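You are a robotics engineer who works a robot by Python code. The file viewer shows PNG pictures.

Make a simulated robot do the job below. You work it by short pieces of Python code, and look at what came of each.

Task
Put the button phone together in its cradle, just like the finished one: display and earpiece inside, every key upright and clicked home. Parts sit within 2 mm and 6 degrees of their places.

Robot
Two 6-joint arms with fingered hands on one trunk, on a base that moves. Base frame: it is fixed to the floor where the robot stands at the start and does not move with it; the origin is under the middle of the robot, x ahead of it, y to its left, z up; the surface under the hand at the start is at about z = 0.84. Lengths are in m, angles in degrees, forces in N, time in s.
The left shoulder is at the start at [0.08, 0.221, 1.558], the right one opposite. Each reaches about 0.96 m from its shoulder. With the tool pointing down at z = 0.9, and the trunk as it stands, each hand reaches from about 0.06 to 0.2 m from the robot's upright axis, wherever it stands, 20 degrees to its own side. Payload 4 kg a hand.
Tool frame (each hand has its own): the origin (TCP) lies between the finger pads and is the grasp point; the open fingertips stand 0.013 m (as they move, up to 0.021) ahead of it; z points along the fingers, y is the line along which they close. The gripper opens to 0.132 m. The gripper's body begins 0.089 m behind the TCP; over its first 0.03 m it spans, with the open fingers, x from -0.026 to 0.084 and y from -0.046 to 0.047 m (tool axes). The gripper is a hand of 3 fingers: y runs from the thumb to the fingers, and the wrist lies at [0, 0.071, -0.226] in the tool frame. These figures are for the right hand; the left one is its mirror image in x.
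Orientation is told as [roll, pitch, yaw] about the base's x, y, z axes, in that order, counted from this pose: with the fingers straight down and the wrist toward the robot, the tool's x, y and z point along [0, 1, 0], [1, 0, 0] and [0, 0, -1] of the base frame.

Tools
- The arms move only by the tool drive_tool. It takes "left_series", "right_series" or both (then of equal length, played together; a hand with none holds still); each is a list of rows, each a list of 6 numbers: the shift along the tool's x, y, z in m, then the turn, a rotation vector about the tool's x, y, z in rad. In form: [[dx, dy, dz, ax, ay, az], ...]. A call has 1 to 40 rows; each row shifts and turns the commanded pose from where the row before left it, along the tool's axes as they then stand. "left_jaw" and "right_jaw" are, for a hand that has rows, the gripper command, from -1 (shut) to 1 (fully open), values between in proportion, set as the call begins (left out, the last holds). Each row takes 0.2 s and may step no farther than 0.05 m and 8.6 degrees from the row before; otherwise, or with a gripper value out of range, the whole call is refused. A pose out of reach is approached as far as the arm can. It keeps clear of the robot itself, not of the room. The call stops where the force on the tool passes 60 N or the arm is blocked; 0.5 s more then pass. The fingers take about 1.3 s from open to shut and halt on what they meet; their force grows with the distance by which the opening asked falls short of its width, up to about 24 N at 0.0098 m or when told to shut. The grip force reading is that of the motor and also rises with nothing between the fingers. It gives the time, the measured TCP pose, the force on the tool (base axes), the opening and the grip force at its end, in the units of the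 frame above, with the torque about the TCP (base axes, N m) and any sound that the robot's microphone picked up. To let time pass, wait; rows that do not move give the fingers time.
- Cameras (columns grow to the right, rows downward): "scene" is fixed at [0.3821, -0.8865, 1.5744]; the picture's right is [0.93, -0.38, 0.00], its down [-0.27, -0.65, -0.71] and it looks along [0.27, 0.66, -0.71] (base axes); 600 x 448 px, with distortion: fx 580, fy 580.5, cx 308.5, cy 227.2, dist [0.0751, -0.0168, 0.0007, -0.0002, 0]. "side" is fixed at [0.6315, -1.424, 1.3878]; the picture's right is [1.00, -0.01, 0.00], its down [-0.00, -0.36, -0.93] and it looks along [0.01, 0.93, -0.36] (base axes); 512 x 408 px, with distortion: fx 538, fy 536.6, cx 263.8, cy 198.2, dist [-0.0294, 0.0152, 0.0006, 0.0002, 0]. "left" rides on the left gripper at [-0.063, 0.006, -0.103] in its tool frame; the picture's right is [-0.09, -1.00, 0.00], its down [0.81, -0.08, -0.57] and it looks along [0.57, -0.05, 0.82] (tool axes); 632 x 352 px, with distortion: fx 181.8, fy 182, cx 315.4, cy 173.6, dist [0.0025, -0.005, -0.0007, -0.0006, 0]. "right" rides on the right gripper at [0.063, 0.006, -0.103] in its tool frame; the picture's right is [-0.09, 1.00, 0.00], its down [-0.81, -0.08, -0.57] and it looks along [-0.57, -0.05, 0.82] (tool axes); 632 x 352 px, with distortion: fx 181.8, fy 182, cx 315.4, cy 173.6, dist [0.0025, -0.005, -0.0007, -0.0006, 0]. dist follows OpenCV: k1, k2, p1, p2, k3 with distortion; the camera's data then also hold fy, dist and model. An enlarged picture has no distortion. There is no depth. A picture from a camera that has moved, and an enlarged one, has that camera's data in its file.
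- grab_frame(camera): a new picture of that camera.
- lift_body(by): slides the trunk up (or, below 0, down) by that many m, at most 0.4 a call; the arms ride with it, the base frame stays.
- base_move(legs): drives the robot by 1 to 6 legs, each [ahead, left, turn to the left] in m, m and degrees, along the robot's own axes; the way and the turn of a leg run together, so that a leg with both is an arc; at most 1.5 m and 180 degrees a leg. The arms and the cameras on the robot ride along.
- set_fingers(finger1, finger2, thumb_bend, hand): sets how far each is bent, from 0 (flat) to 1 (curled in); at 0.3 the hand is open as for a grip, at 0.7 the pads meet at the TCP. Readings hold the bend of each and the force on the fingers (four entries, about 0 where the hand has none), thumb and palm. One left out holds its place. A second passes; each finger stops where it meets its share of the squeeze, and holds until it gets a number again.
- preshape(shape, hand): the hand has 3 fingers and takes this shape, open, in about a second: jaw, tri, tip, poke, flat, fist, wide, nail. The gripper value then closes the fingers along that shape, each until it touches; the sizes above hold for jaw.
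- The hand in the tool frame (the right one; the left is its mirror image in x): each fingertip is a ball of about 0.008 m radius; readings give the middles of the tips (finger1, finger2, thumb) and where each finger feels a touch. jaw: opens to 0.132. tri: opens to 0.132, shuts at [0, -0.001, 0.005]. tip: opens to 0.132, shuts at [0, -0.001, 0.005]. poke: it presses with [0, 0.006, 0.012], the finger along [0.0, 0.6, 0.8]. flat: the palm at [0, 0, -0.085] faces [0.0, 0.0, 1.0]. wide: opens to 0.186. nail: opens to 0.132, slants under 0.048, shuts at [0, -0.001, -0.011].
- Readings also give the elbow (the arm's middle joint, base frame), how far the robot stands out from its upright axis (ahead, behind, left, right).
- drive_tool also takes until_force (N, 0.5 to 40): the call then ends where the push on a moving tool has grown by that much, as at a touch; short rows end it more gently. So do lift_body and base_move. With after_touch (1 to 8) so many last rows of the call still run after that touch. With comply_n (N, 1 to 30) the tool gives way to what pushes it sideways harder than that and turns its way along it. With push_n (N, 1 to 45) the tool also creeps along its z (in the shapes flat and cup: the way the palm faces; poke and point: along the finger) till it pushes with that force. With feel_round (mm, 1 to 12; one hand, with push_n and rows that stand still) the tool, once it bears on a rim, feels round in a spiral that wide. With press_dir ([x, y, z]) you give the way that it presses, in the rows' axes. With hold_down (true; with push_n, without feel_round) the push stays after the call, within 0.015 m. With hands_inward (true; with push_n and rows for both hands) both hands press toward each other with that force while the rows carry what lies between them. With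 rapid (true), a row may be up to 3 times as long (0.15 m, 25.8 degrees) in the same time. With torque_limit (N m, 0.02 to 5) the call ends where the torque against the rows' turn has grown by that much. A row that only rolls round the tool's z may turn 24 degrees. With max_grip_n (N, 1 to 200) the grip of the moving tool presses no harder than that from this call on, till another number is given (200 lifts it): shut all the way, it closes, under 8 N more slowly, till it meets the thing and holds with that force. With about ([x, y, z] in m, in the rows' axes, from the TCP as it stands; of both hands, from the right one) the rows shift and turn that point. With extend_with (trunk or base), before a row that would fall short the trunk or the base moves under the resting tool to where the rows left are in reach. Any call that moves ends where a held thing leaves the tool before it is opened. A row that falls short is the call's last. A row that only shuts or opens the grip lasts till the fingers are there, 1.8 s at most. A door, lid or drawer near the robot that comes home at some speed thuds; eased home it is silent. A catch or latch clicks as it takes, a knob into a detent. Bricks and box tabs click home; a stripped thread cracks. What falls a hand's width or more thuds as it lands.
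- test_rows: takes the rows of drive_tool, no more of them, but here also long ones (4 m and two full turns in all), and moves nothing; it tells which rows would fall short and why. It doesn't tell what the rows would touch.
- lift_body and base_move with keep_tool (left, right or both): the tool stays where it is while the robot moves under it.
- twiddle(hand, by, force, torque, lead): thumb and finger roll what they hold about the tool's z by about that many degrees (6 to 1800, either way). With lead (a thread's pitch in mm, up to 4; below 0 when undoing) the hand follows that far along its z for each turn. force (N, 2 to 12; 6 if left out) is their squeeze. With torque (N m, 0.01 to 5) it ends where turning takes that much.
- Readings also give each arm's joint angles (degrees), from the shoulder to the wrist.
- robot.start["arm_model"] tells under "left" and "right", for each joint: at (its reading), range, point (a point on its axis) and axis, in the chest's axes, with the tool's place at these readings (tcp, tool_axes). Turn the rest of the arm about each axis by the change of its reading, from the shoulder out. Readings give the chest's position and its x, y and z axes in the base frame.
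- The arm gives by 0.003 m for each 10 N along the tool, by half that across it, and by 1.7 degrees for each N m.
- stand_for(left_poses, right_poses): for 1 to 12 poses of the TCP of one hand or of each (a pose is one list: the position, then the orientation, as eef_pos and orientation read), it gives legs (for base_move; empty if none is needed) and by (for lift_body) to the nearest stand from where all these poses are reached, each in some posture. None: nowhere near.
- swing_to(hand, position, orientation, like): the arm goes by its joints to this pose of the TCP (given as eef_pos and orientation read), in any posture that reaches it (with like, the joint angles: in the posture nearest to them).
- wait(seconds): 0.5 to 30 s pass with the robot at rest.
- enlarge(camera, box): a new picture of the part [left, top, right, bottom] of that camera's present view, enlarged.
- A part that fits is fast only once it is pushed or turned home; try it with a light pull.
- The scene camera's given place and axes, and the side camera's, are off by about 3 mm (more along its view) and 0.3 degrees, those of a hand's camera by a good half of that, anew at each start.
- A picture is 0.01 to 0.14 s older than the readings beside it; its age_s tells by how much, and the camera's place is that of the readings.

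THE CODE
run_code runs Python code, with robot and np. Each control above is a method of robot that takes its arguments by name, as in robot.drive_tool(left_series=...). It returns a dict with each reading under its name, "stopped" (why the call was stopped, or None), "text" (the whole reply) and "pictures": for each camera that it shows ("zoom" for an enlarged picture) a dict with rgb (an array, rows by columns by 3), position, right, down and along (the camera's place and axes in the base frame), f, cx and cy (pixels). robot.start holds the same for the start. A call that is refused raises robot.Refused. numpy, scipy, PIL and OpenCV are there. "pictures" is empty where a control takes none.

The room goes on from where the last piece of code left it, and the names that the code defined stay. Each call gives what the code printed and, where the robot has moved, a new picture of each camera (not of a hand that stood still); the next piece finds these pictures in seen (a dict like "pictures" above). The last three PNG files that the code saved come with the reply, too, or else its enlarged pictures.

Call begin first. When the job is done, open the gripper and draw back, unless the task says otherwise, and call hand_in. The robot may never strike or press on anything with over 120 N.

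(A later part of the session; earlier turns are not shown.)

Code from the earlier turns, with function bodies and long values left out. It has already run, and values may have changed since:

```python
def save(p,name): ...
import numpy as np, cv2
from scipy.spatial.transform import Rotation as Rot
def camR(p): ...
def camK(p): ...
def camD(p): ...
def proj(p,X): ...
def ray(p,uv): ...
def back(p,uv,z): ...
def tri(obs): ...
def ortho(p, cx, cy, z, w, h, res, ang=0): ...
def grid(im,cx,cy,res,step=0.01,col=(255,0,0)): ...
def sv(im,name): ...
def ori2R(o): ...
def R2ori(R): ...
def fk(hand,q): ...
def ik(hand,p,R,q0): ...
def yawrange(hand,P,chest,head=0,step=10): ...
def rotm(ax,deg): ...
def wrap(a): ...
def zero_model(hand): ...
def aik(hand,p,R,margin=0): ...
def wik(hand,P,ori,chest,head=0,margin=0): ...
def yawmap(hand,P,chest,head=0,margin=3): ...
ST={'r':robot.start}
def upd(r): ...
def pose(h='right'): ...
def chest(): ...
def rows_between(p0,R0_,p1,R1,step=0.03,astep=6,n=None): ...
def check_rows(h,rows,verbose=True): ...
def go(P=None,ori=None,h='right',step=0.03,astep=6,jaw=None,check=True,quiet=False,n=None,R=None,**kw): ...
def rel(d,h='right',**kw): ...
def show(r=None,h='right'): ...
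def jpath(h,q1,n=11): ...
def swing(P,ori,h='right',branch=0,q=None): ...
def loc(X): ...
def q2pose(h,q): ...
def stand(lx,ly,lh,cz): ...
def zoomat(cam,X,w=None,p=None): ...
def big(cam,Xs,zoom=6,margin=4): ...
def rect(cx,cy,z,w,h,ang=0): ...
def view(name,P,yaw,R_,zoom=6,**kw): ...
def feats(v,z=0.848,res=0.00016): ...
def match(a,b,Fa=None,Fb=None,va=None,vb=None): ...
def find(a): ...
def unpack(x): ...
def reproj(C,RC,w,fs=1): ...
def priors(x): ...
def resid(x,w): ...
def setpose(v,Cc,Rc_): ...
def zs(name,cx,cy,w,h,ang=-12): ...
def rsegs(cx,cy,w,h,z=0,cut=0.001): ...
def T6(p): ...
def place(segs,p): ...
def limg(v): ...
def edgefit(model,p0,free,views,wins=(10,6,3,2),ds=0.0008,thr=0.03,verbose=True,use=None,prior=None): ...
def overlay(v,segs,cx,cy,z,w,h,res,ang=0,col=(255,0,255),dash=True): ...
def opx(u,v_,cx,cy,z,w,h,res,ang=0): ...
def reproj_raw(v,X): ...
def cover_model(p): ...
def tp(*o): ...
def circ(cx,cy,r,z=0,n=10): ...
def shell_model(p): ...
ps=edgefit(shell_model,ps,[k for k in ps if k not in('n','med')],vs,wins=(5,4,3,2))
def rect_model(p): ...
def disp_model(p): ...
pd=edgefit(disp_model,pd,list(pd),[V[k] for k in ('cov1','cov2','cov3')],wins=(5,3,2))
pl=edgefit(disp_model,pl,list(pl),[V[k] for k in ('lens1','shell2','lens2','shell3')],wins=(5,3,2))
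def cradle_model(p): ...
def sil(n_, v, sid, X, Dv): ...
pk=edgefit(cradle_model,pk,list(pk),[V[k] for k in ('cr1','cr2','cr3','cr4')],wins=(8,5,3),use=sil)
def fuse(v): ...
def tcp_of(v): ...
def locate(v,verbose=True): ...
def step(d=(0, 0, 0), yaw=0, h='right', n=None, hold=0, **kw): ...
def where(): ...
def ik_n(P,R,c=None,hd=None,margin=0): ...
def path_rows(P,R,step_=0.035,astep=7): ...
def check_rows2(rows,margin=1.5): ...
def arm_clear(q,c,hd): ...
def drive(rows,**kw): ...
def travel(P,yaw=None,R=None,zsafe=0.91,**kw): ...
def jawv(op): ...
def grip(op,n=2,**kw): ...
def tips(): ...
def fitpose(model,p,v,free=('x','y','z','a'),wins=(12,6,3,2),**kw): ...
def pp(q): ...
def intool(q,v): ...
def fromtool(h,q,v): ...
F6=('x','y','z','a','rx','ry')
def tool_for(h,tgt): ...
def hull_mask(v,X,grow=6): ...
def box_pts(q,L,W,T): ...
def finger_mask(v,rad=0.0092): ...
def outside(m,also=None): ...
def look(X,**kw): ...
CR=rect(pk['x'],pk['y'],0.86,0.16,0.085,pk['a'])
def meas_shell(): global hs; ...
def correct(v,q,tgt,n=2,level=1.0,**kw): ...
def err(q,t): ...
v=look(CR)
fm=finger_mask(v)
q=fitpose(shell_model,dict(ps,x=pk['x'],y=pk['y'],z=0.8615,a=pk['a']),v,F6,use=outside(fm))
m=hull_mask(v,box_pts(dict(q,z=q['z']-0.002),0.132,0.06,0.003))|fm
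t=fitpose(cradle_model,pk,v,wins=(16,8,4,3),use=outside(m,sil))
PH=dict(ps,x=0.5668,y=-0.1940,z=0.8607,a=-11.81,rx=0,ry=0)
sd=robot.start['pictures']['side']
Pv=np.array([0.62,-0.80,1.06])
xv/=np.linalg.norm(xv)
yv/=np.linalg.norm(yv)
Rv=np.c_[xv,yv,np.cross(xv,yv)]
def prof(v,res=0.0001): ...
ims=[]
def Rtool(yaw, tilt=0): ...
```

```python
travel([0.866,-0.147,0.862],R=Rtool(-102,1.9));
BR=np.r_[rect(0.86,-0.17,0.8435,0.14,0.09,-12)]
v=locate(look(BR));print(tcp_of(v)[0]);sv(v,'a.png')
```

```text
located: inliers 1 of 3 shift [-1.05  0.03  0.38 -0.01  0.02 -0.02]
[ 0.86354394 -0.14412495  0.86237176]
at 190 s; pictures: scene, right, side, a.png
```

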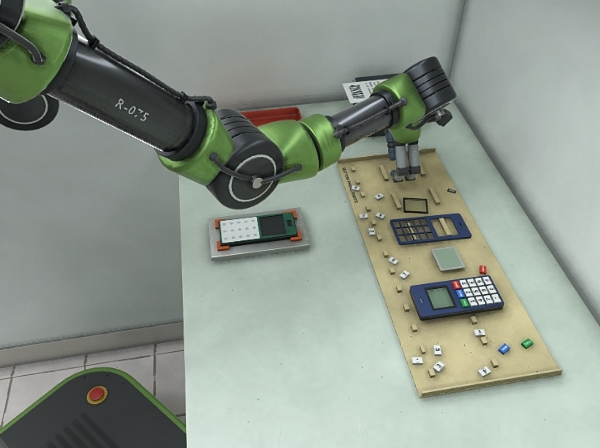

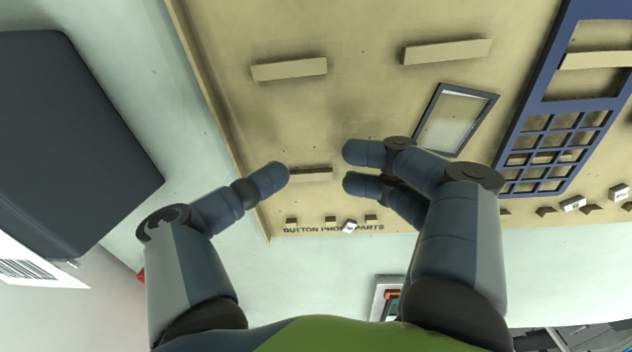

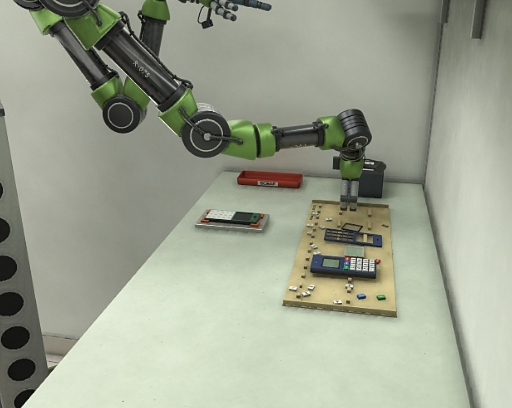

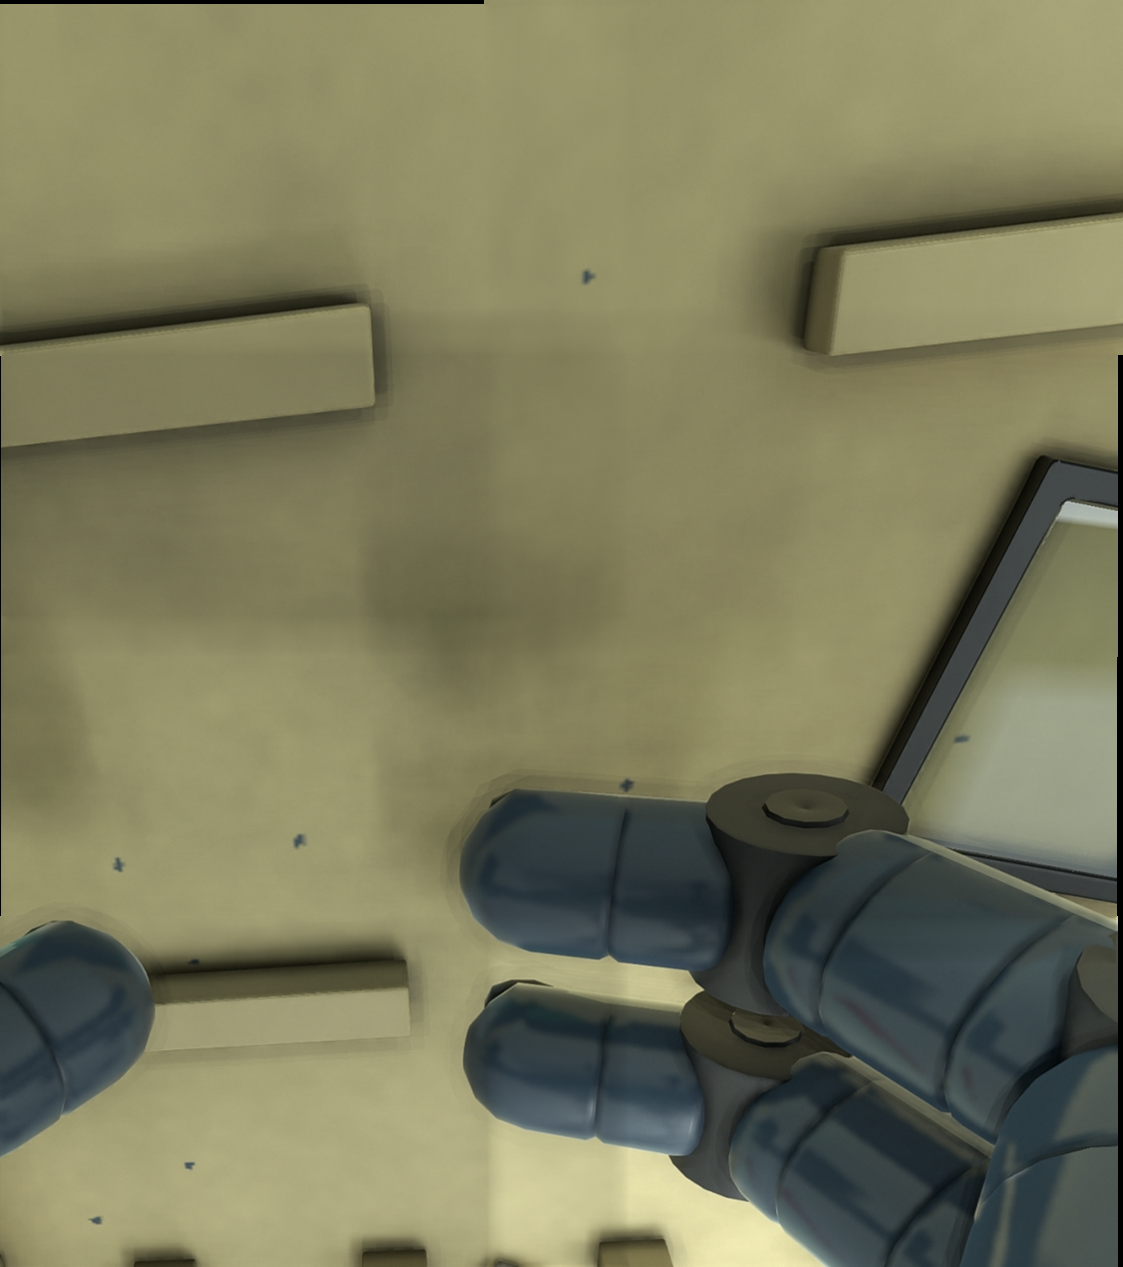

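```python
def anchor(v,model,p,use=None,wins=(16,8,4,2),verbose=False):
    q=fitpose(model,p,v,wins=wins,use=use)
    Rz=rotm([0,0,1],p['a']-q['a']);tq=np.array([q['x'],q['y'],q['z']]);tp0=np.array([p['x'],p['y'],p['z']])
    setpose(v,tp0+Rz@(v['position']-tq),Rz@camR(v).T)
    if verbose: print('anchor shift',((tp0-tq)*1000).round(2),round(p['a']-q['a'],2),'n',q['n'],'med',round(q['med'],2))
    return q
def touchinfo():
    r=ST['r'];return r.get('right_touch'),r['right_finger forces'],r.get('right_mean force')
LR=rect(pl['x'],pl['y'],0.846,0.05,0.045,pl['a'])
r=step([0,0,-0.016],n=3,until_force=2)
for k in range(7):
    r=step([0,0,-0.001],hold=2)
    v=look(LR);z0=tcp_of(v)[0][2];anchor(v,disp_model,pl,outside(finger_mask(v)));print(round(z0*1000,2),(tcp_of(v)[0]*1000).round(2),R2ori(tcp_of(v)[1]).round(2),touchinfo())
    if r['right_mean force'][2]>3: break
print(tips())
```

```text
844.83 [ 863.85 -144.91  845.18] [   0.22    2.15 -101.74] (None, [0.1, 0.1, 0.1, 0.1, 0.0, 0.0], [0.17, 0.19, 0.37])
843.45 [ 864.38 -144.74  843.97] [   0.21    2.16 -101.77] (None, [0.1, 0.0, 0.1, 0.0, 0.1, 0.0], [0.06, 0.31, -0.27])
843.4 [ 864.34 -144.75  843.92] [   0.21    2.16 -101.77] (None, [0.0, 0.1, 0.1, 0.1, 0.0, 0.1], [-0.08, 0.33, -0.36])
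841.82 [ 863.9  -144.22  842.61] [   0.19    2.15 -101.8 ] (None, [0.0, 0.0, 0.0, 0.0, 0.1, 0.0], [-0.11, -0.13, 0.52])
842.02 [ 864.34 -144.76  842.15] [   0.24    2.18 -101.79] ([None, [-0.0129, 0.0204, -0.0031], None], [0.0, 2.0, 0.0, 0.0, 0.0, 0.0], [-1.08, -0.33, 1.63])
841.75 [ 864.24 -144.65  841.49] [   0.25    2.06 -101.75] ([[0.0099, 0.021, -0.0029], [-0.0131, 0.0207, -0.0026], [-0.0021, -0.0237, -0.002]], [1.9, 2.1, 0.0, 0.0, 0.6, 0.0], [0.21, -1.32, 3.34])
[[ 0.0123  0.0244 -0.0111]
 [-0.0119  0.0241 -0.0112]
 [ 0.0003 -0.0253 -0.0119]]
at 195 s; pictures: scene, right, side, 682_zoom.png, 683_zoom.png, 684_zoom.png
```

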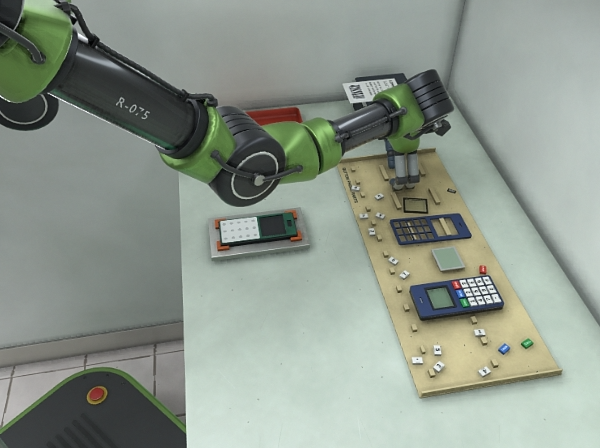

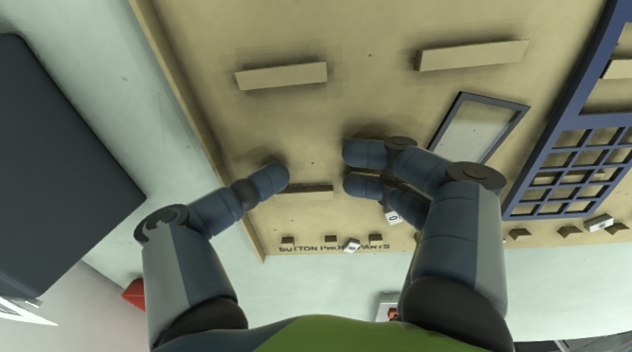

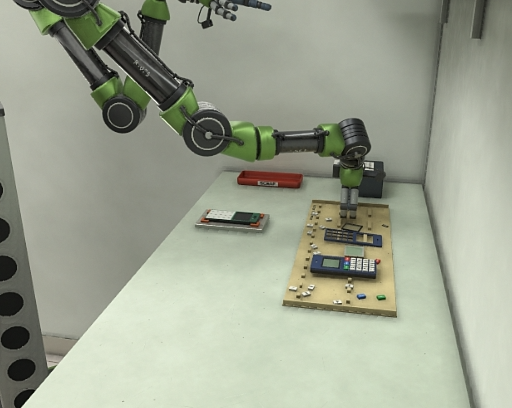

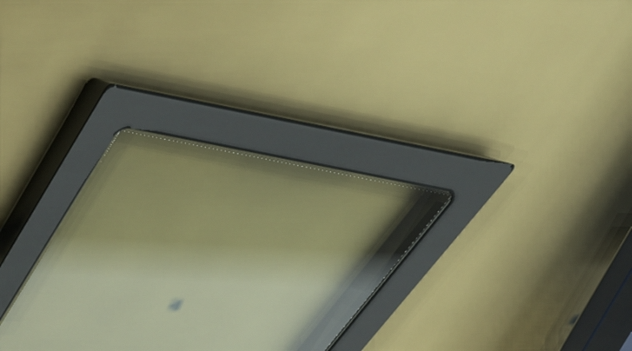

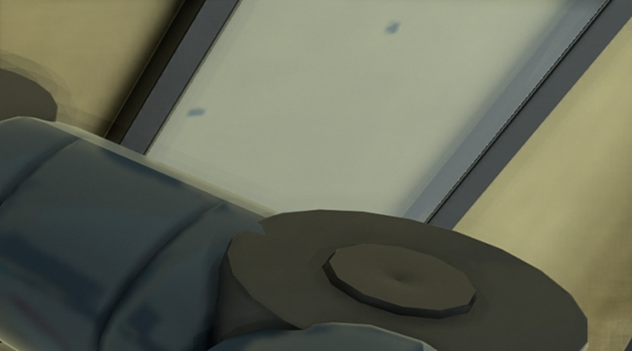

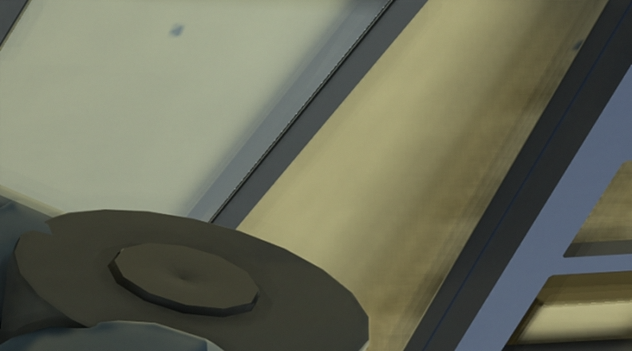

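```python
step([0,0,0.05],n=4)
c,hd=chest()
for z in (0.85,0.91):
  for cz in (1.3,1.4,1.5):
    print(z,cz,ik_n([pd['x'],pd['y'],z],Rtool(pd['a']+180,1.4),np.r_[c[:2],cz],hd,-9))
print(' '*14+''.join('%-10d'%y for y in range(-180,180,60)))
for cz in (1.4,1.5,1.54,1.58):
    print(cz)
    for k,P in dict(ear=(0.941,-0.228,0.842),lens=(0.858,-0.233,0.842),disp=(0.84,-0.373,0.85),crN=(0.51,-0.18,0.875),crF=(0.62,-0.205,0.86),k6=(0.77,-0.15,0.857),k7=(0.755,-0.375,0.857),k4=(0.772,-0.572,0.857),menu=(0.82,-0.553,0.857)).items(): print('   %-10s'%k,yawmap('right',P,np.r_[c[:2],cz],hd,1.5))
```

```text
0.85 1.3 (array([  27.59262211,   19.37170922,    0.        ,   96.06195087,
         -8.07024936,  -74.97016488, -169.07279865]), np.float64(2.927201349393215))
0.85 1.4 (array([  27.59262211,   16.271649  ,    0.        ,   83.5219402 ,
         -9.05402655,  -59.5011204 , -166.55619946]), np.float64(5.44380053907426))
0.85 1.5 (array([  27.59262211,   17.78822464,    0.        ,   64.57177812,
        -11.6135687 ,  -42.34090953, -162.54386214]), np.float64(9.456137858283512))
0.91 1.3 (array([  27.59262211,   23.05511235,    0.        ,  101.28827133,
         -7.83820603,  -83.79481972, -170.32547878]), np.float64(1.6745212169617218))
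0.91 1.4 (array([  27.59262211,   17.65243528,    0.        ,   91.6547618 ,
         -8.35619023,  -68.90618416, -168.15302431]), np.float64(3.8469756904138137))
0.91 1.5 (array([  27.59262211,   16.23227549,    0.        ,   76.91394211,
         -9.78254386,  -52.94271404, -165.24872423]), np.float64(6.7512757704717785))
              -180      -120      -60       0         60        120       
1.4
   ear        n..nnBBBBBBB.........................................BBBBBBn
   lens       n...nnBBBBBBBBBBBBBBBBBB.................BBBBBBBBBBBBBBBBBBn
   disp       ..nnBBBBBBBBBBBBBBBBBB.................BBBBBBBBBBBBBBBBBBnn.
   crN        BBBBnn..nnBBBBBBBBBBBB..............................BBBBBBBB
   crF        Bnn...nnBBBBBBBBBBBBB...........................BBBBBBBBBBBB
   k6         Bnn...nnBBBBBBBBBBBBBBBB.....................BBBBBBBBBBBBBBB
   k7         ..nnBBBBBBBBBBBBBB........................BBBBBBBBBBBBBBBnn.
   k4         BBBBBBBBBBBBBBBB.....................BBBBBBBBBBBBBBBBnn...nn
   menu       nBBBBBBBBBBBBBBBBBBB...............BBBBBBBBBBBBBBBBBBBnn..nn
1.5
   ear        ............................................................
   lens       nn.nnBBBBBBBBBB...................................BBBBBBBBBB
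   disp       .nnBBBBBBBBBBBBBBB.........................BBBBBBBBBBBBBBnn.
   crN        BBBBnn..nnBBBBBBBBBBBBBBBB......................BBBBBBBBBBBB
   crF        BBnn..nnBBBBBBBBBBBBBBBBB...................BBBBBBBBBBBBBBBB
   k6         Bnn..nnBBBBBBBBBBBBBBBBBBBB...............BBBBBBBBBBBBBBBBBB
   k7         .nnBBBBBBBBBBBBBBBBBBBBBB...........BBBBBBBBBBBBBBBBBBBBBnn.
   k4         BBBBBBBBBBBBBBBBBBB...............BBBBBBBBBBBBBBBBBBBBnn..nn
   menu       BBBBBBBBBBBBBB...........................BBBBBBBBBBBBBnn..nn
1.54
   ear        ............................................................
   lens       Bn.nBBBBBB.............................................BBBBB
   disp       .nnBBBBBBBBBB..................................BBBBBBBBBBBnn
   crN        BBBBnn..nBBBBBBBBBBBBBBBBBBB..................BBBBBBBBBBBBBB
   crF        BBnn..nBBBBBBBBBBBBBBBBBBBBB.............BBBBBBBBBBBBBBBBBBB
   k6         BBnn.nnBBBBBBBBBBBBBBB.........................BBBBBBBBBBBBB
   k7         .nnBBBBBBBBBBBBBBBBBBBBBBnnnnnnnnnnBBBBBBBBBBBBBBBBBBBBBBBn.
   k4         BBBBBBBBBBBBBB.........................BBBBBBBBBBBBBBBnn..nB
   menu       BBBBBBBBB....................................BBBBBBBBBBn..nn
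1.58
   ear        ............................................................
   lens       ............................................................
   disp       .nBBBBBB.............................................BBBBBBn
   crN        BBBBBn..nBBBBBBBBBBBBBBBBBBBBBB............BBBBBBBBBBBBBBBBB
   crF        BBnn.nnBBBBBBBBBBBBBBBBBBBBBBnnnnnnnnnnnBBBBBBBBBBBBBBBBBBBB
   k6         BBnn.nBBBBBBBBBBB...................................BBBBBBBB
   k7         .nnBBBBBBBBBBBBBBBBBB..................BBBBBBBBBBBBBBBBBBBn.
   k4         BBBBBBBBB...................................BBBBBBBBBBBn.nnB
   menu       BBBB...............................................BBBBBn.nB
at 197 s; pictures: scene, right, side
```

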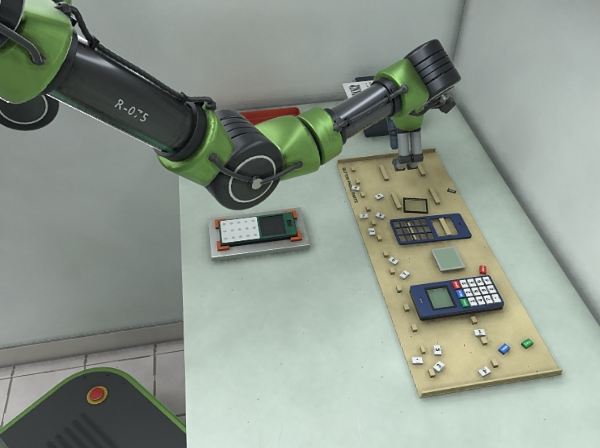

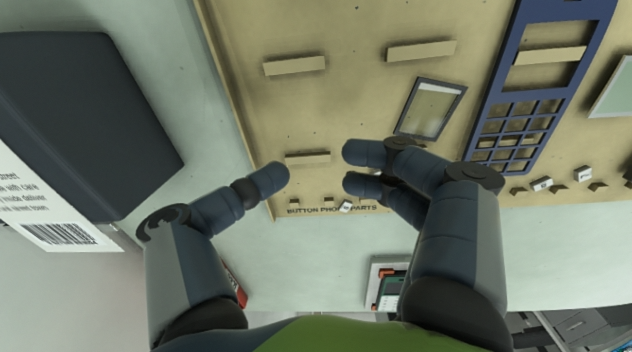

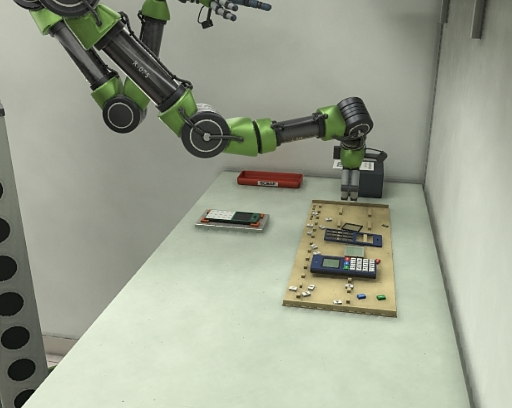

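```python
def servo(meas,Pg,Rg,gp=(0,0,0),tol=0.0004,ztol=0.0003,maxit=5,**kw):
    # bring the tool point gp to Pg with turn Rg, by sight
    for it in range(maxit+1):
        v=meas();p,Rt=tcp_of(v);e=np.array(Pg)-(p+Rt@np.array(gp));ea=np.degrees(Rot.from_matrix(Rg@Rt.T).as_rotvec())
        print('   servo',it,(e*1000).round(2),ea.round(2))
        if (np.linalg.norm(e[:2])<tol and abs(e[2])<ztol and np.linalg.norm(ea)<0.5) or it==maxit: break
        R1=Rg if np.linalg.norm(ea)>0.3 else Rt
        r=upd(robot.drive_tool(right_series=rows_between(p,Rt,np.array(Pg)-R1@np.array(gp),R1,0.008,4)+[[0]*6],**kw))
        if r['stopped'] or 'out of reach' in r['text']: show(r);v=meas();break
    return v
grip(0.039)
Rg=Rtool(pd['a']+180,1.4);GP=np.array([0,-0.0025,-0.0016]);Pg=np.array([pd['x'],pd['y'],0.85085])
travel(Pg-Rg@GP+[0,0,0.012],R=Rg)
DR=rect(pd['x'],pd['y'],0.852,0.05,0.056,pd['a'])
def md():
    v=look(DR);anchor(v,disp_model,pd,outside(finger_mask(v)),wins=(30,12,5,2),verbose=True);return v
v=servo(md,Pg+[0,0,0.006],Rg,GP,tol=0.001,ztol=0.001)
sv(v,'a.png');sv(zoomat('scene',Pg),'b.png');sv(zoomat('side',Pg),'c.png')
```

```text
anchor shift [-0.28  0.07 -0.19] -0.03 n 364 med 0.34
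   servo 0 [ 1.22  0.03 -4.84] [-0.19  0.02  0.07]
anchor shift [-0.47 -0.64 -0.05] 0.03 n 379 med 0.41
   servo 1 [-0.79  0.22 -0.6 ] [-0.16  0.05  0.04]
at 210 s; pictures: scene, right, side, a.png, b.png, c.png
```

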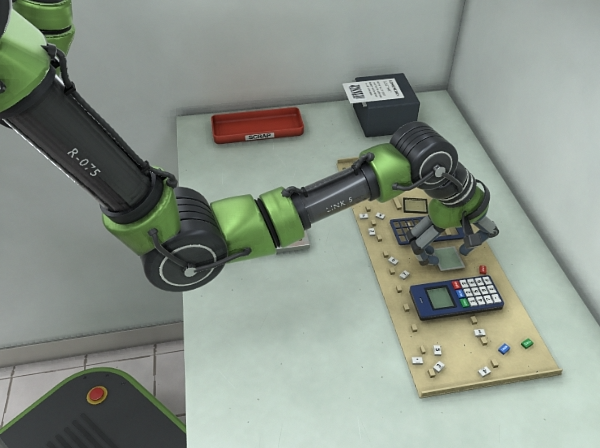

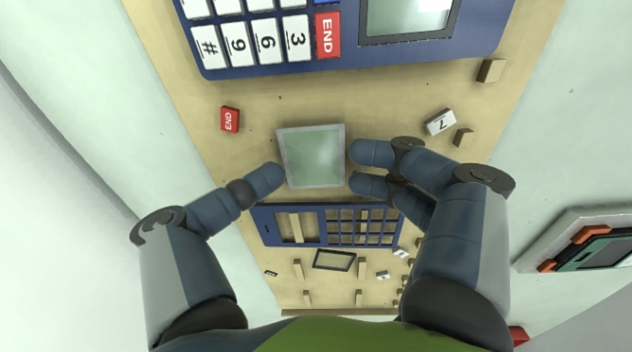

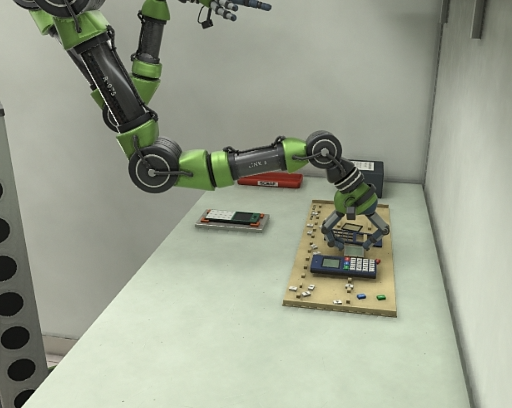

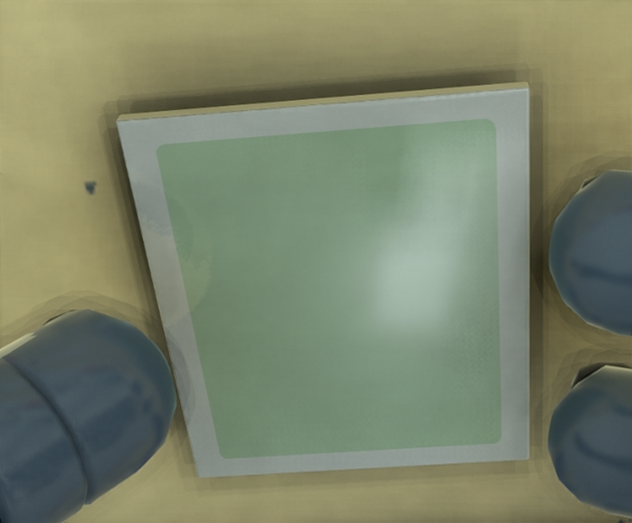

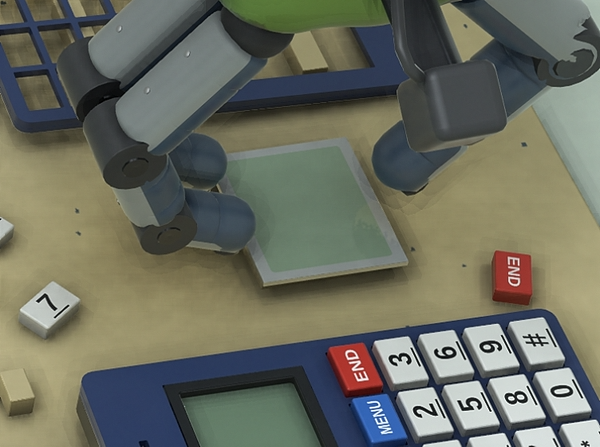

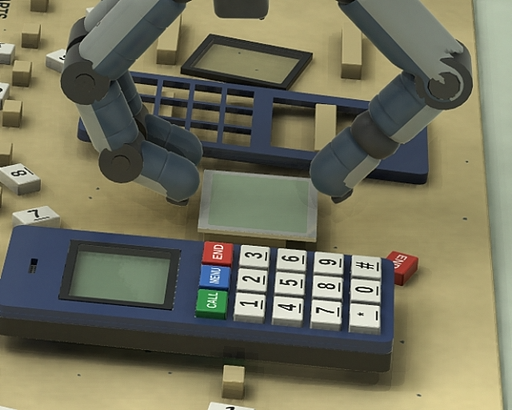

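```python
v=servo(md,Pg,Rg,GP,tol=0.0008,ztol=0.0003)
sv(zoomat('side',Pg),'b.png')
r=upd(robot.drive_tool(right_series=[[0]*6]*2,right_jaw=-1,max_grip_n=5));show();print(tips())
sv(zoomat('side',Pg),'c.png')
v=look(DR);q=fitpose(disp_model,dict(pd,rx=0,ry=0),v,F6,wins=(30,12,5,2),use=outside(finger_mask(v)));print(pp(q));hd_=intool(q,v);print(hd_[0]*1000);sv(v,'a.png')
```

```text
anchor shift [-0.47 -0.64 -0.04] 0.02 n 378 med 0.4
   servo 0 [-0.78  0.23 -6.61] [-0.16  0.05  0.04]
anchor shift [-0.27  0.41  1.23] 0.05 n 362 med 0.27
   servo 1 [-0.04 -0.07 -0.31] [-0.17 -0.07  0.05]
anchor shift [-0.27  0.4   1.08] 0.07 n 364 med 0.3
   servo 2 [-0.09 -0.17 -0.13] [-0.17  0.01  0.03]
t 212.2 stop None pos [0.8376, -0.3724, 0.8483] ori [-0.2, 1.5, 168.7] F [1.3, 0.0, 1.3] open 0.0288 grip 5.3 ff [2.6, 2.1, 0.0, 0.0, 6.3, 0.1]
   >> left_mean force: [0.27, -0.16, -0.12]
   >> right_mean force: [0.53, 0.34, 1.02]
   >> right_touch: [[0.0109, 0.0195, -0.0029], [-0.0113, 0.0192, -0.0031], [0.0009, -0.0225, -0.0011]]
[[ 0.0122  0.0233 -0.0097]
 [-0.0125  0.0232 -0.0101]
 [ 0.0001 -0.0249 -0.0106]]
x=839.20 y=-373.37 z=852.33 a=-11.01 rx=0.86 ry=0.59 n=236.00 med=0.27
[ 0.94341046 -2.1876573  -3.15188387]
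at 212 s; pictures: scene, right, side, b.png, c.png, a.png
```

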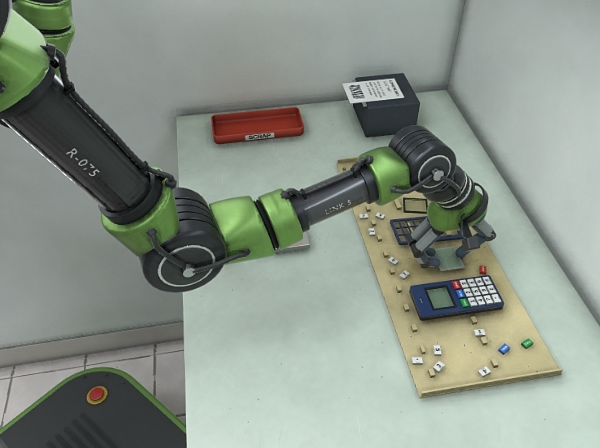

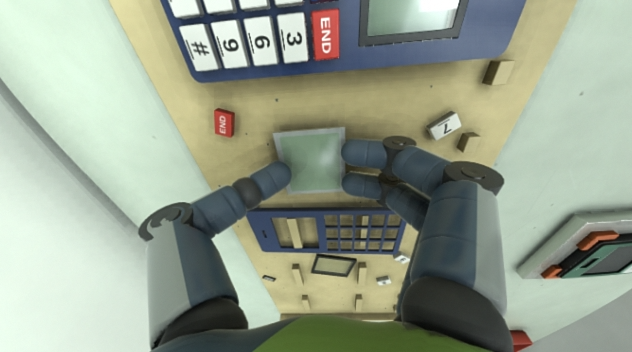

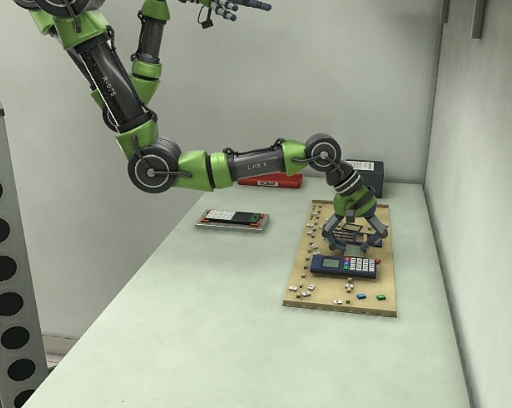

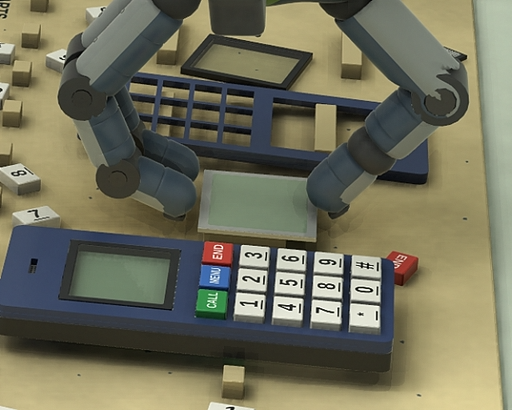

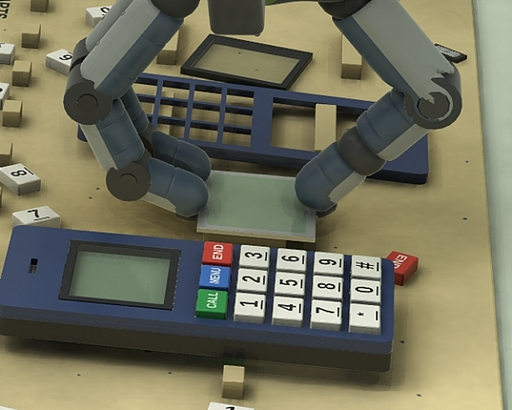

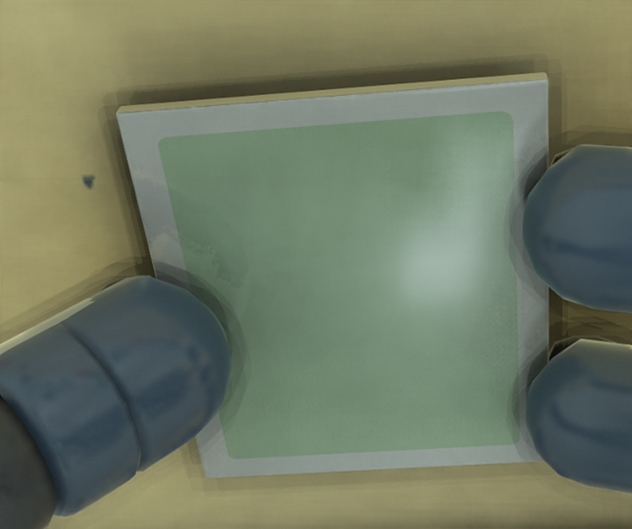

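```python
step([0,0,0.015],n=4,hold=2);show()
def disp_model2(p):
    S=rsegs(0,0,0.042,0.048)+rsegs(0,0,0.035,0.042,0,0.002)
    return place(S,p)
v=look(DR+[0,0,0.015]);q=fitpose(disp_model2,fromtool(hd_,pd,v),v,F6,wins=(12,5,2),use=outside(finger_mask(v)));print(pp(q));hd_=intool(q,v);print(hd_[0]*1000)
sv(overlay(v,disp_model2(q),q['x'],q['y'],q['z'],0.06,0.06,0.0001,q['a']),'a.png');sv(zoomat('side',Pg+[0,0,0.015]),'c.png')
```

```text
t 213.5 stop None pos [0.8381, -0.3736, 0.8633] ori [-0.2, 1.5, 168.7] F [0.5, -0.2, 0.0] open 0.0301 grip 4.9 ff [2.6, 2.7, 0.0, 0.0, 5.6, 0.0]
   >> left_mean force: [0.26, 0.03, -0.16]
   >> right_mean force: [-0.08, -0.4, 0.39]
   >> right_touch: [[0.0113, 0.0193, -0.0025], [-0.0127, 0.0189, -0.0037], [0.0007, -0.0227, -0.0017]]
x=839.58 y=-374.12 z=866.87 a=-10.97 rx=0.92 ry=0.59 n=235.00 med=0.22
[ 0.80416086 -2.09510421 -3.38926008]
at 214 s; pictures: scene, right, side, a.png, c.png
```

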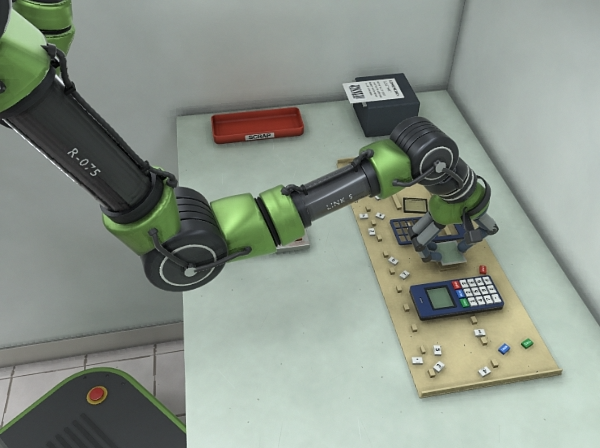

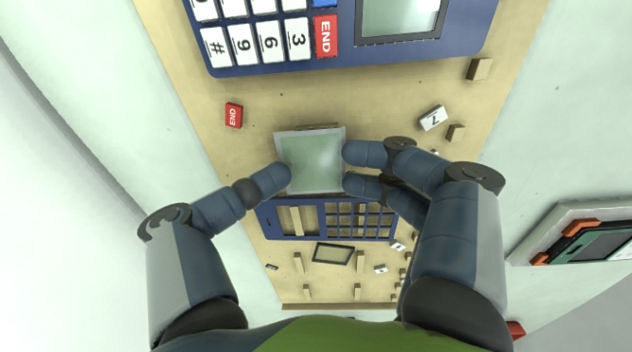

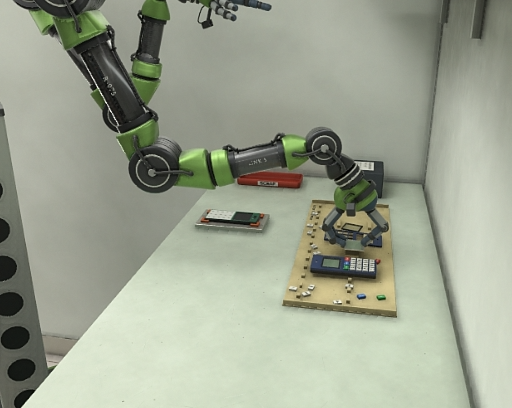

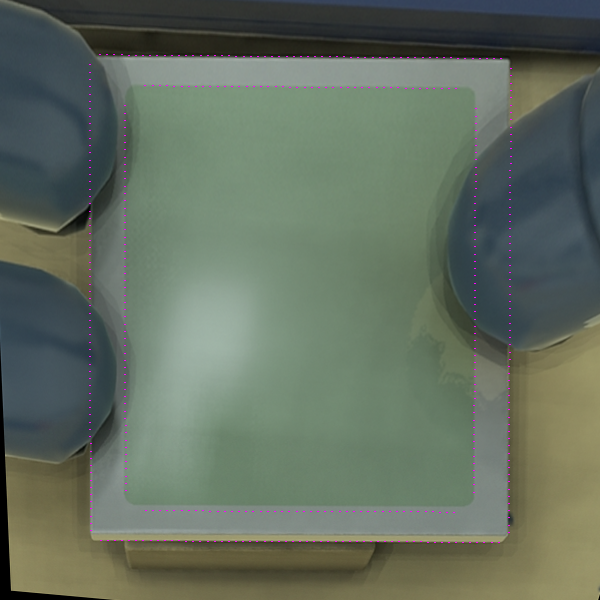

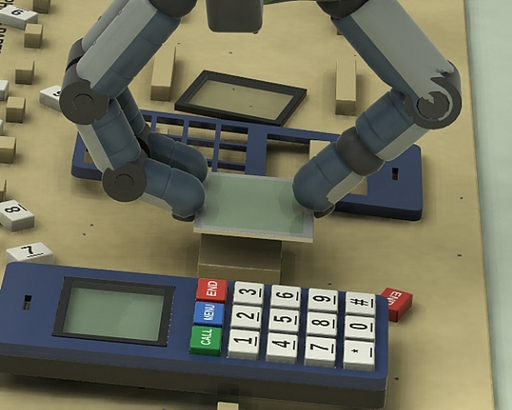

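```python
def boxfit(p,v,L,W,T,extra=(),free=F6,mask=None,wins=(12,5),prior=None,fine=(2.5,2),cut=0.001,ds=0.0005,thr=0.02):
    # top outline (hidden-side edges first), printed extras, then the near top and bottom edges too
    N=np.array([[0,-1,0],[1,0,0],[0,1,0],[-1,0,0.]])
    def model(q): return place(rsegs(0,0,L,W,0,cut)+rsegs(0,0,L,W,-q.get('T',T),cut)+list(extra),q)
    R,t=T6(p);mid=np.array([s.mean(0) for s in model(p)[:4]]);vis=((v['position']-mid)*(N@R.T)).sum(1)
    vis=vis/np.linalg.norm(v['position']-mid,axis=1)*T*v['f']/np.linalg.norm(v['position']-mid,axis=1)  # px of side face seen
    k1=np.r_[vis<1,[False]*4,[True]*len(extra)];k2=np.r_[(vis<1)|(vis>4),vis>4,[True]*len(extra)]
    def mk(k):
        f=lambda n_,v_,sid,X,Dv:k[sid]
        return outside(mask,f) if mask is not None else f
    q=edgefit(model,p,list(free),[v],wins=wins,use=mk(k1),verbose=False,prior=prior,ds=ds,thr=thr)
    q=edgefit(model,q,list(free),[v],wins=fine,use=mk(k2),verbose=False,prior=prior,ds=ds,thr=thr)
    return q,[s for s,k in zip(model(q),k2) if k]
dex=rsegs(0,0,0.035,0.042,0,0.002)
q,S_=boxfit(dict(q,rx=0,ry=0,y=q['y']+0.0005,z=q['z']-0.0003),v,0.042,0.048,0.0024,dex,mask=finger_mask(v),wins=(8,4));print(pp(q));hd_=intool(q,v);print(hd_[0]*1000)
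sv(overlay(v,S_,q['x'],q['y'],q['z'],0.06,0.06,0.0001,q['a']),'a.png')
def slot(x,y=0,z=0,ph=None):
    ph=ph or PH;R,t=T6(ph);c=t+R@np.array([x,y,z]);return dict(x=c[0],y=c[1],z=c[2],a=ph['a'],rx=0,ry=0)
P,R=tool_for(hd_,slot(0.026,0,0.0024+0.008));travel(P,R=R,zsafe=0.89);show()
```

```text
x=839.68 y=-373.62 z=866.69 a=-11.13 rx=-0.07 ry=0.25 n=448.00 med=0.26
[ 0.29740546 -2.08472453 -3.20827745]
t 218.0 stop None pos [0.5902, -0.1969, 0.8674] ori [-0.2, 1.6, 168.2] F [-0.2, -0.8, 0.5] open 0.03 grip 4.8 ff [2.2, 2.9, 0.1, 0.0, 5.3, 0.1]
   >> right_touch: [[0.0107, 0.0187, -0.0026], [-0.0116, 0.0187, -0.0023], [0.0005, -0.0231, -0.0021]]
at 218 s; pictures: scene, right, side, a.png
```

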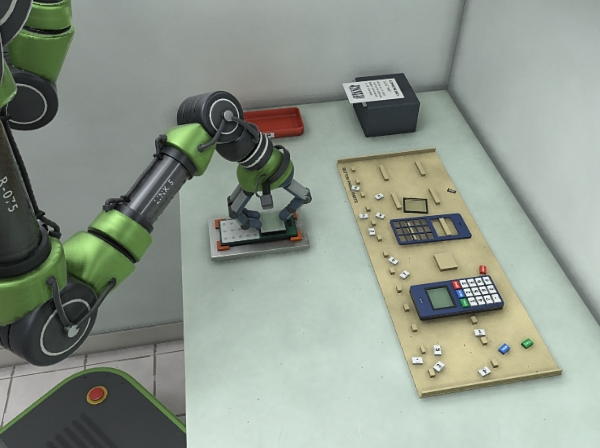

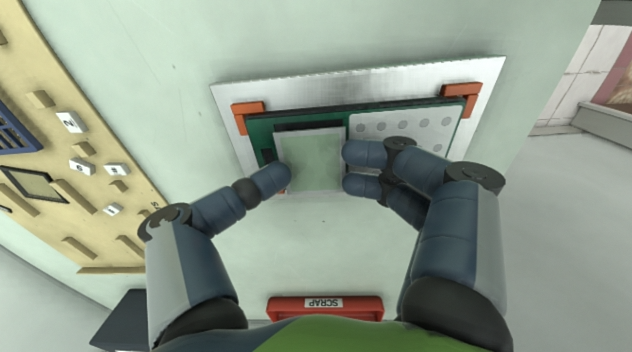

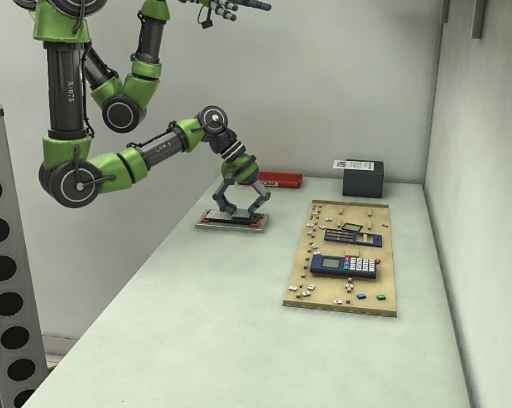

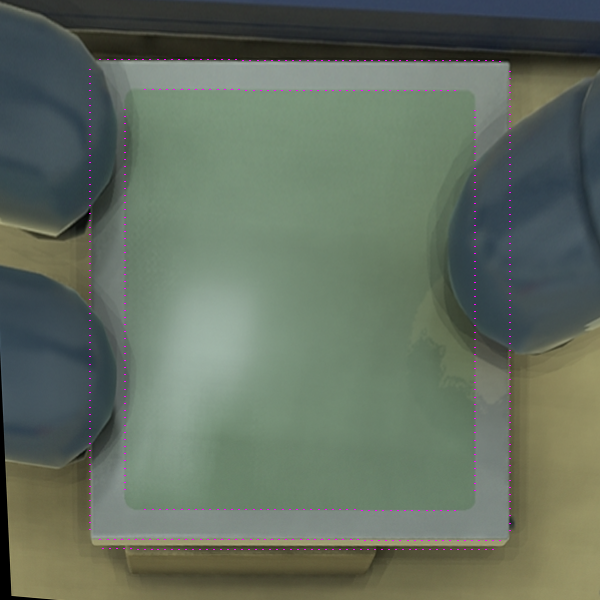

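```python
def phone_R(x0,x1,y0=-0.032,y1=0.032,z=0):
    R,t=T6(PH);return np.array([[x,y,z] for x in(x0,x1) for y in(y0,y1)])@R.T+t
def meas_disp(verbose=True):
    global hd_
    v=look(phone_R(-0.05,0.068));fm=finger_mask(v)
    q,S_=boxfit(fromtool(hd_,pd,v),v,0.042,0.048,0.002,dex,mask=fm,wins=(6,4))
    hd_=intool(q,v)
    m=hull_mask(v,box_pts(q,0.042,0.048,0.002),4)|fm
    a=anchor(v,shell_model,PH,outside(m),wins=(24,10,4,2))
    q=fromtool(hd_,q,v);v['S']=place(rsegs(0,0,0.042,0.048),q)+shell_model(PH)
    if verbose: print('held',(hd_[0]*1000).round(2),'fit',q['n'],round(q['med'],2),'shell',a['n'],round(a['med'],2))
    return v,q
t=slot(0.026)
v,q=meas_disp();err(q,t)
for it in range(4):
    correct(v,q,slot(0.026,0,0.002+0.0022),level=0.7)
    v,q=meas_disp();d=err(q,t)
    if np.abs(d[:2]).max()<0.2: break
sv(overlay(v,v['S'],t['x']-0.01,t['y'],t['z'],0.11,0.075,0.0001,t['a']),'a.png');sv(zoomat('side',[t['x'],t['y'],t['z']]),'c.png');sv(zoomat('scene',[t['x'],t['y'],t['z']]),'b.png')
```

```text
held [ 0.16 -2.04 -3.23] fit 486 0.3 shell 470 0.27
   err along -0.95 across 1.65 above 9.57  turn 0.22 tilt -0.18 -0.07
held [ 0.22 -1.94 -3.11] fit 550 0.26 shell 417 0.39
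   err along 0.01 across 0.07 above 4.26  turn -0.42 tilt 1.17 -0.47
at 219 s; pictures: scene, right, side, a.png, c.png, b.png
```

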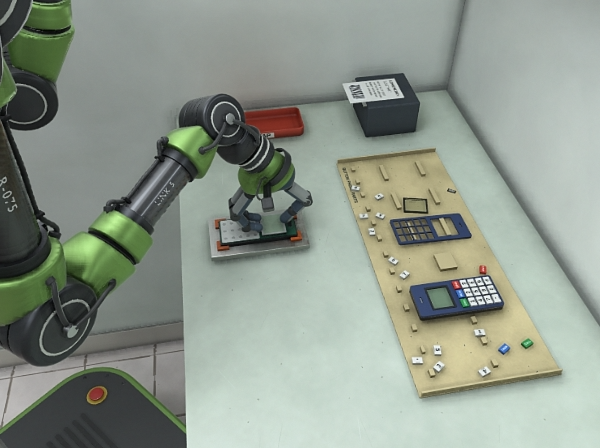

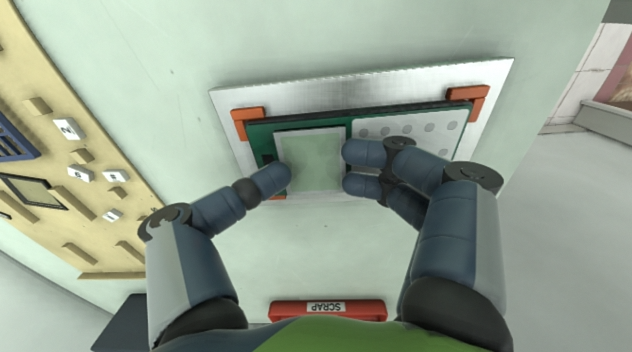

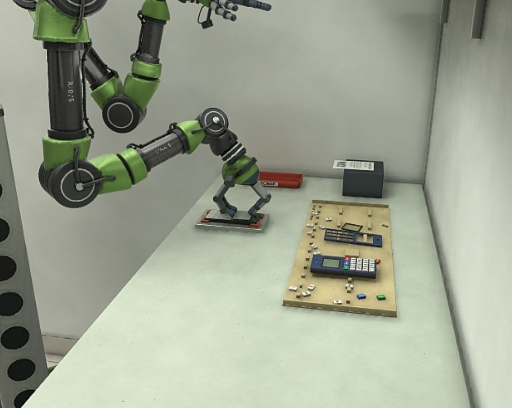

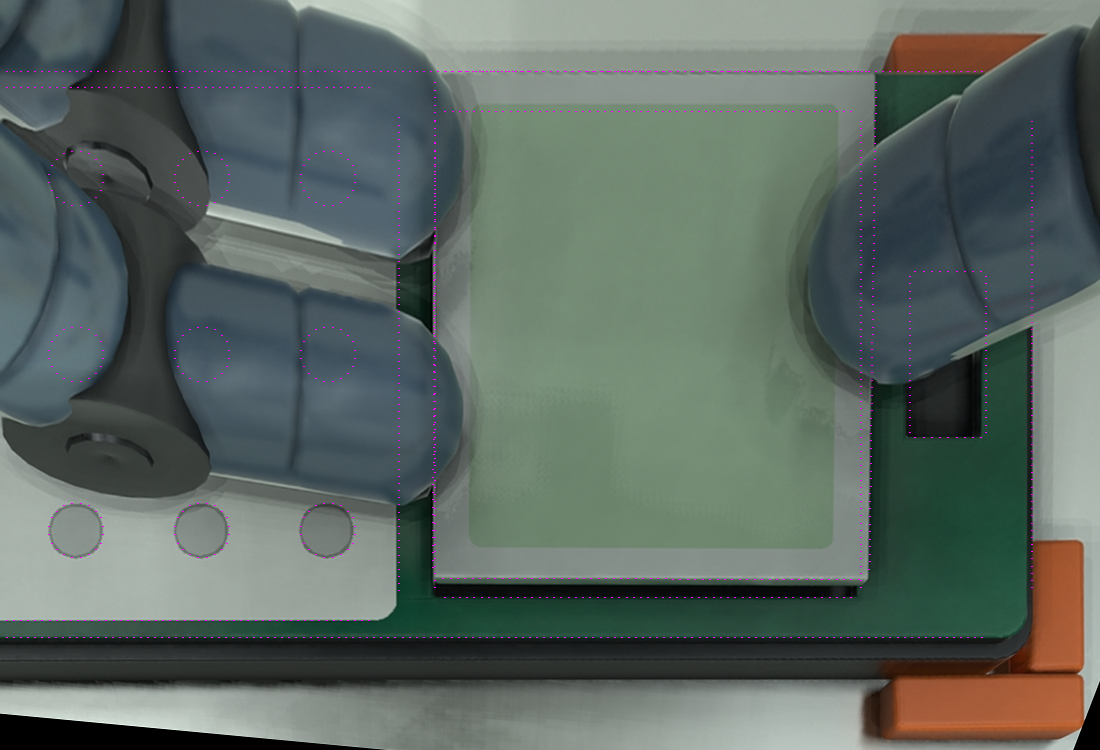

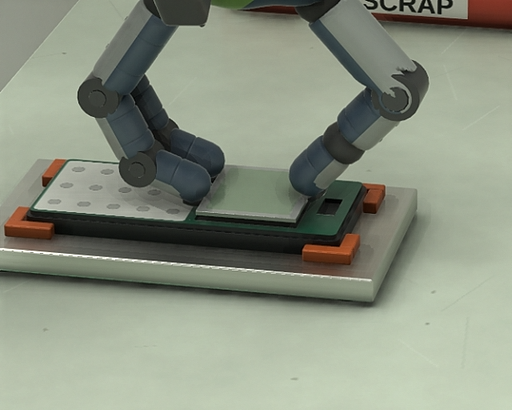

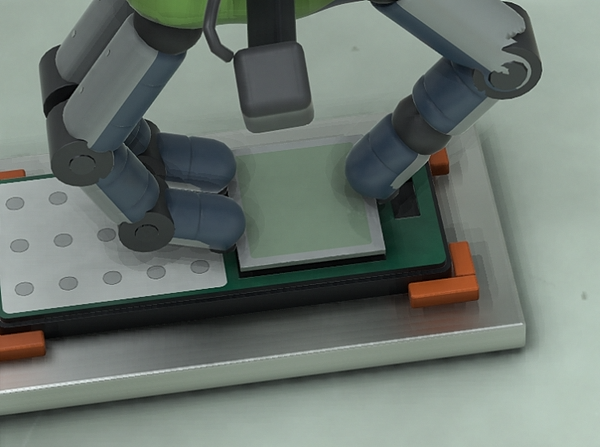

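```python
show();print(ST['r']['right_joint angles'])
print(R2ori(tcp_of(v)[1]))
r=upd(robot.wait(seconds=1));show();print(ST['r']['right_joint angles'])
v,q=meas_disp();d=err(q,t);print(R2ori(tcp_of(v)[1]))
m=hull_mask(v,box_pts(q,0.042,0.048,0.002),4)|finger_mask(v)
print(pp(fitpose(shell_model,PH,v,F6,use=outside(m))),'|',pp(PH))
sv(overlay(v,v['S'],t['x']-0.01,t['y'],t['z'],0.11,0.075,0.0001,t['a']),'a.png');sv((v['rgb']*(1-0.4*m[...,None])),'b.png')
```

```text
t 218.8 stop None pos [0.5907, -0.1992, 0.8619] ori [-0.1, 1.6, 167.7] F [1.4, 0.0, 0.2] open 0.0299 grip 5.0 ff [2.3, 3.0, 0.0, 0.1, 5.4, 0.1]
   >> right_touch: [[0.0122, 0.0189, -0.0014], [-0.0092, 0.0188, -0.0032], [0.0002, -0.023, -0.0019]]
[-9.0, -12.6, 0.0, 119.1, -30.9, -78.2, -132.0]
[-8.15585829e-02  1.60084950e+00  1.67764508e+02]
t 219.8 stop None pos [0.5907, -0.1992, 0.8619] ori [-0.1, 1.6, 167.7] F [-0.5, 0.4, -0.7] open 0.0299 grip 5.0 ff [2.3, 2.9, 0.0, 0.1, 5.4, 0.0]
   >> left_mean force: [0.28, 0.03, 0.32]
   >> right_mean force: [0.24, 0.0, -0.12]
   >> right_touch: [[0.0123, 0.0194, -0.0022], [-0.0085, 0.0188, -0.003], [0.0011, -0.024, -0.0019]]
[-9.0, -12.6, 0.0, 119.1, -30.9, -78.2, -132.0]
held [ 0.25 -1.94 -3.16] fit 556 0.3 shell 415 0.39
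   err along 0.04 across 0.00 above 4.16  turn -0.41 tilt 1.12 -0.35
[-9.17743941e-02  1.61273985e+00  1.67780373e+02]
x=566.69 y=-193.98 z=860.46 a=-11.95 rx=-0.56 ry=-0.40 n=416.00 med=0.31 | x=566.80 y=-194.00 z=860.70 a=-11.81 rx=0.00 ry=0.00 n=3687.00 med=0.23
at 220 s; pictures: scene, side, a.png, b.png
```

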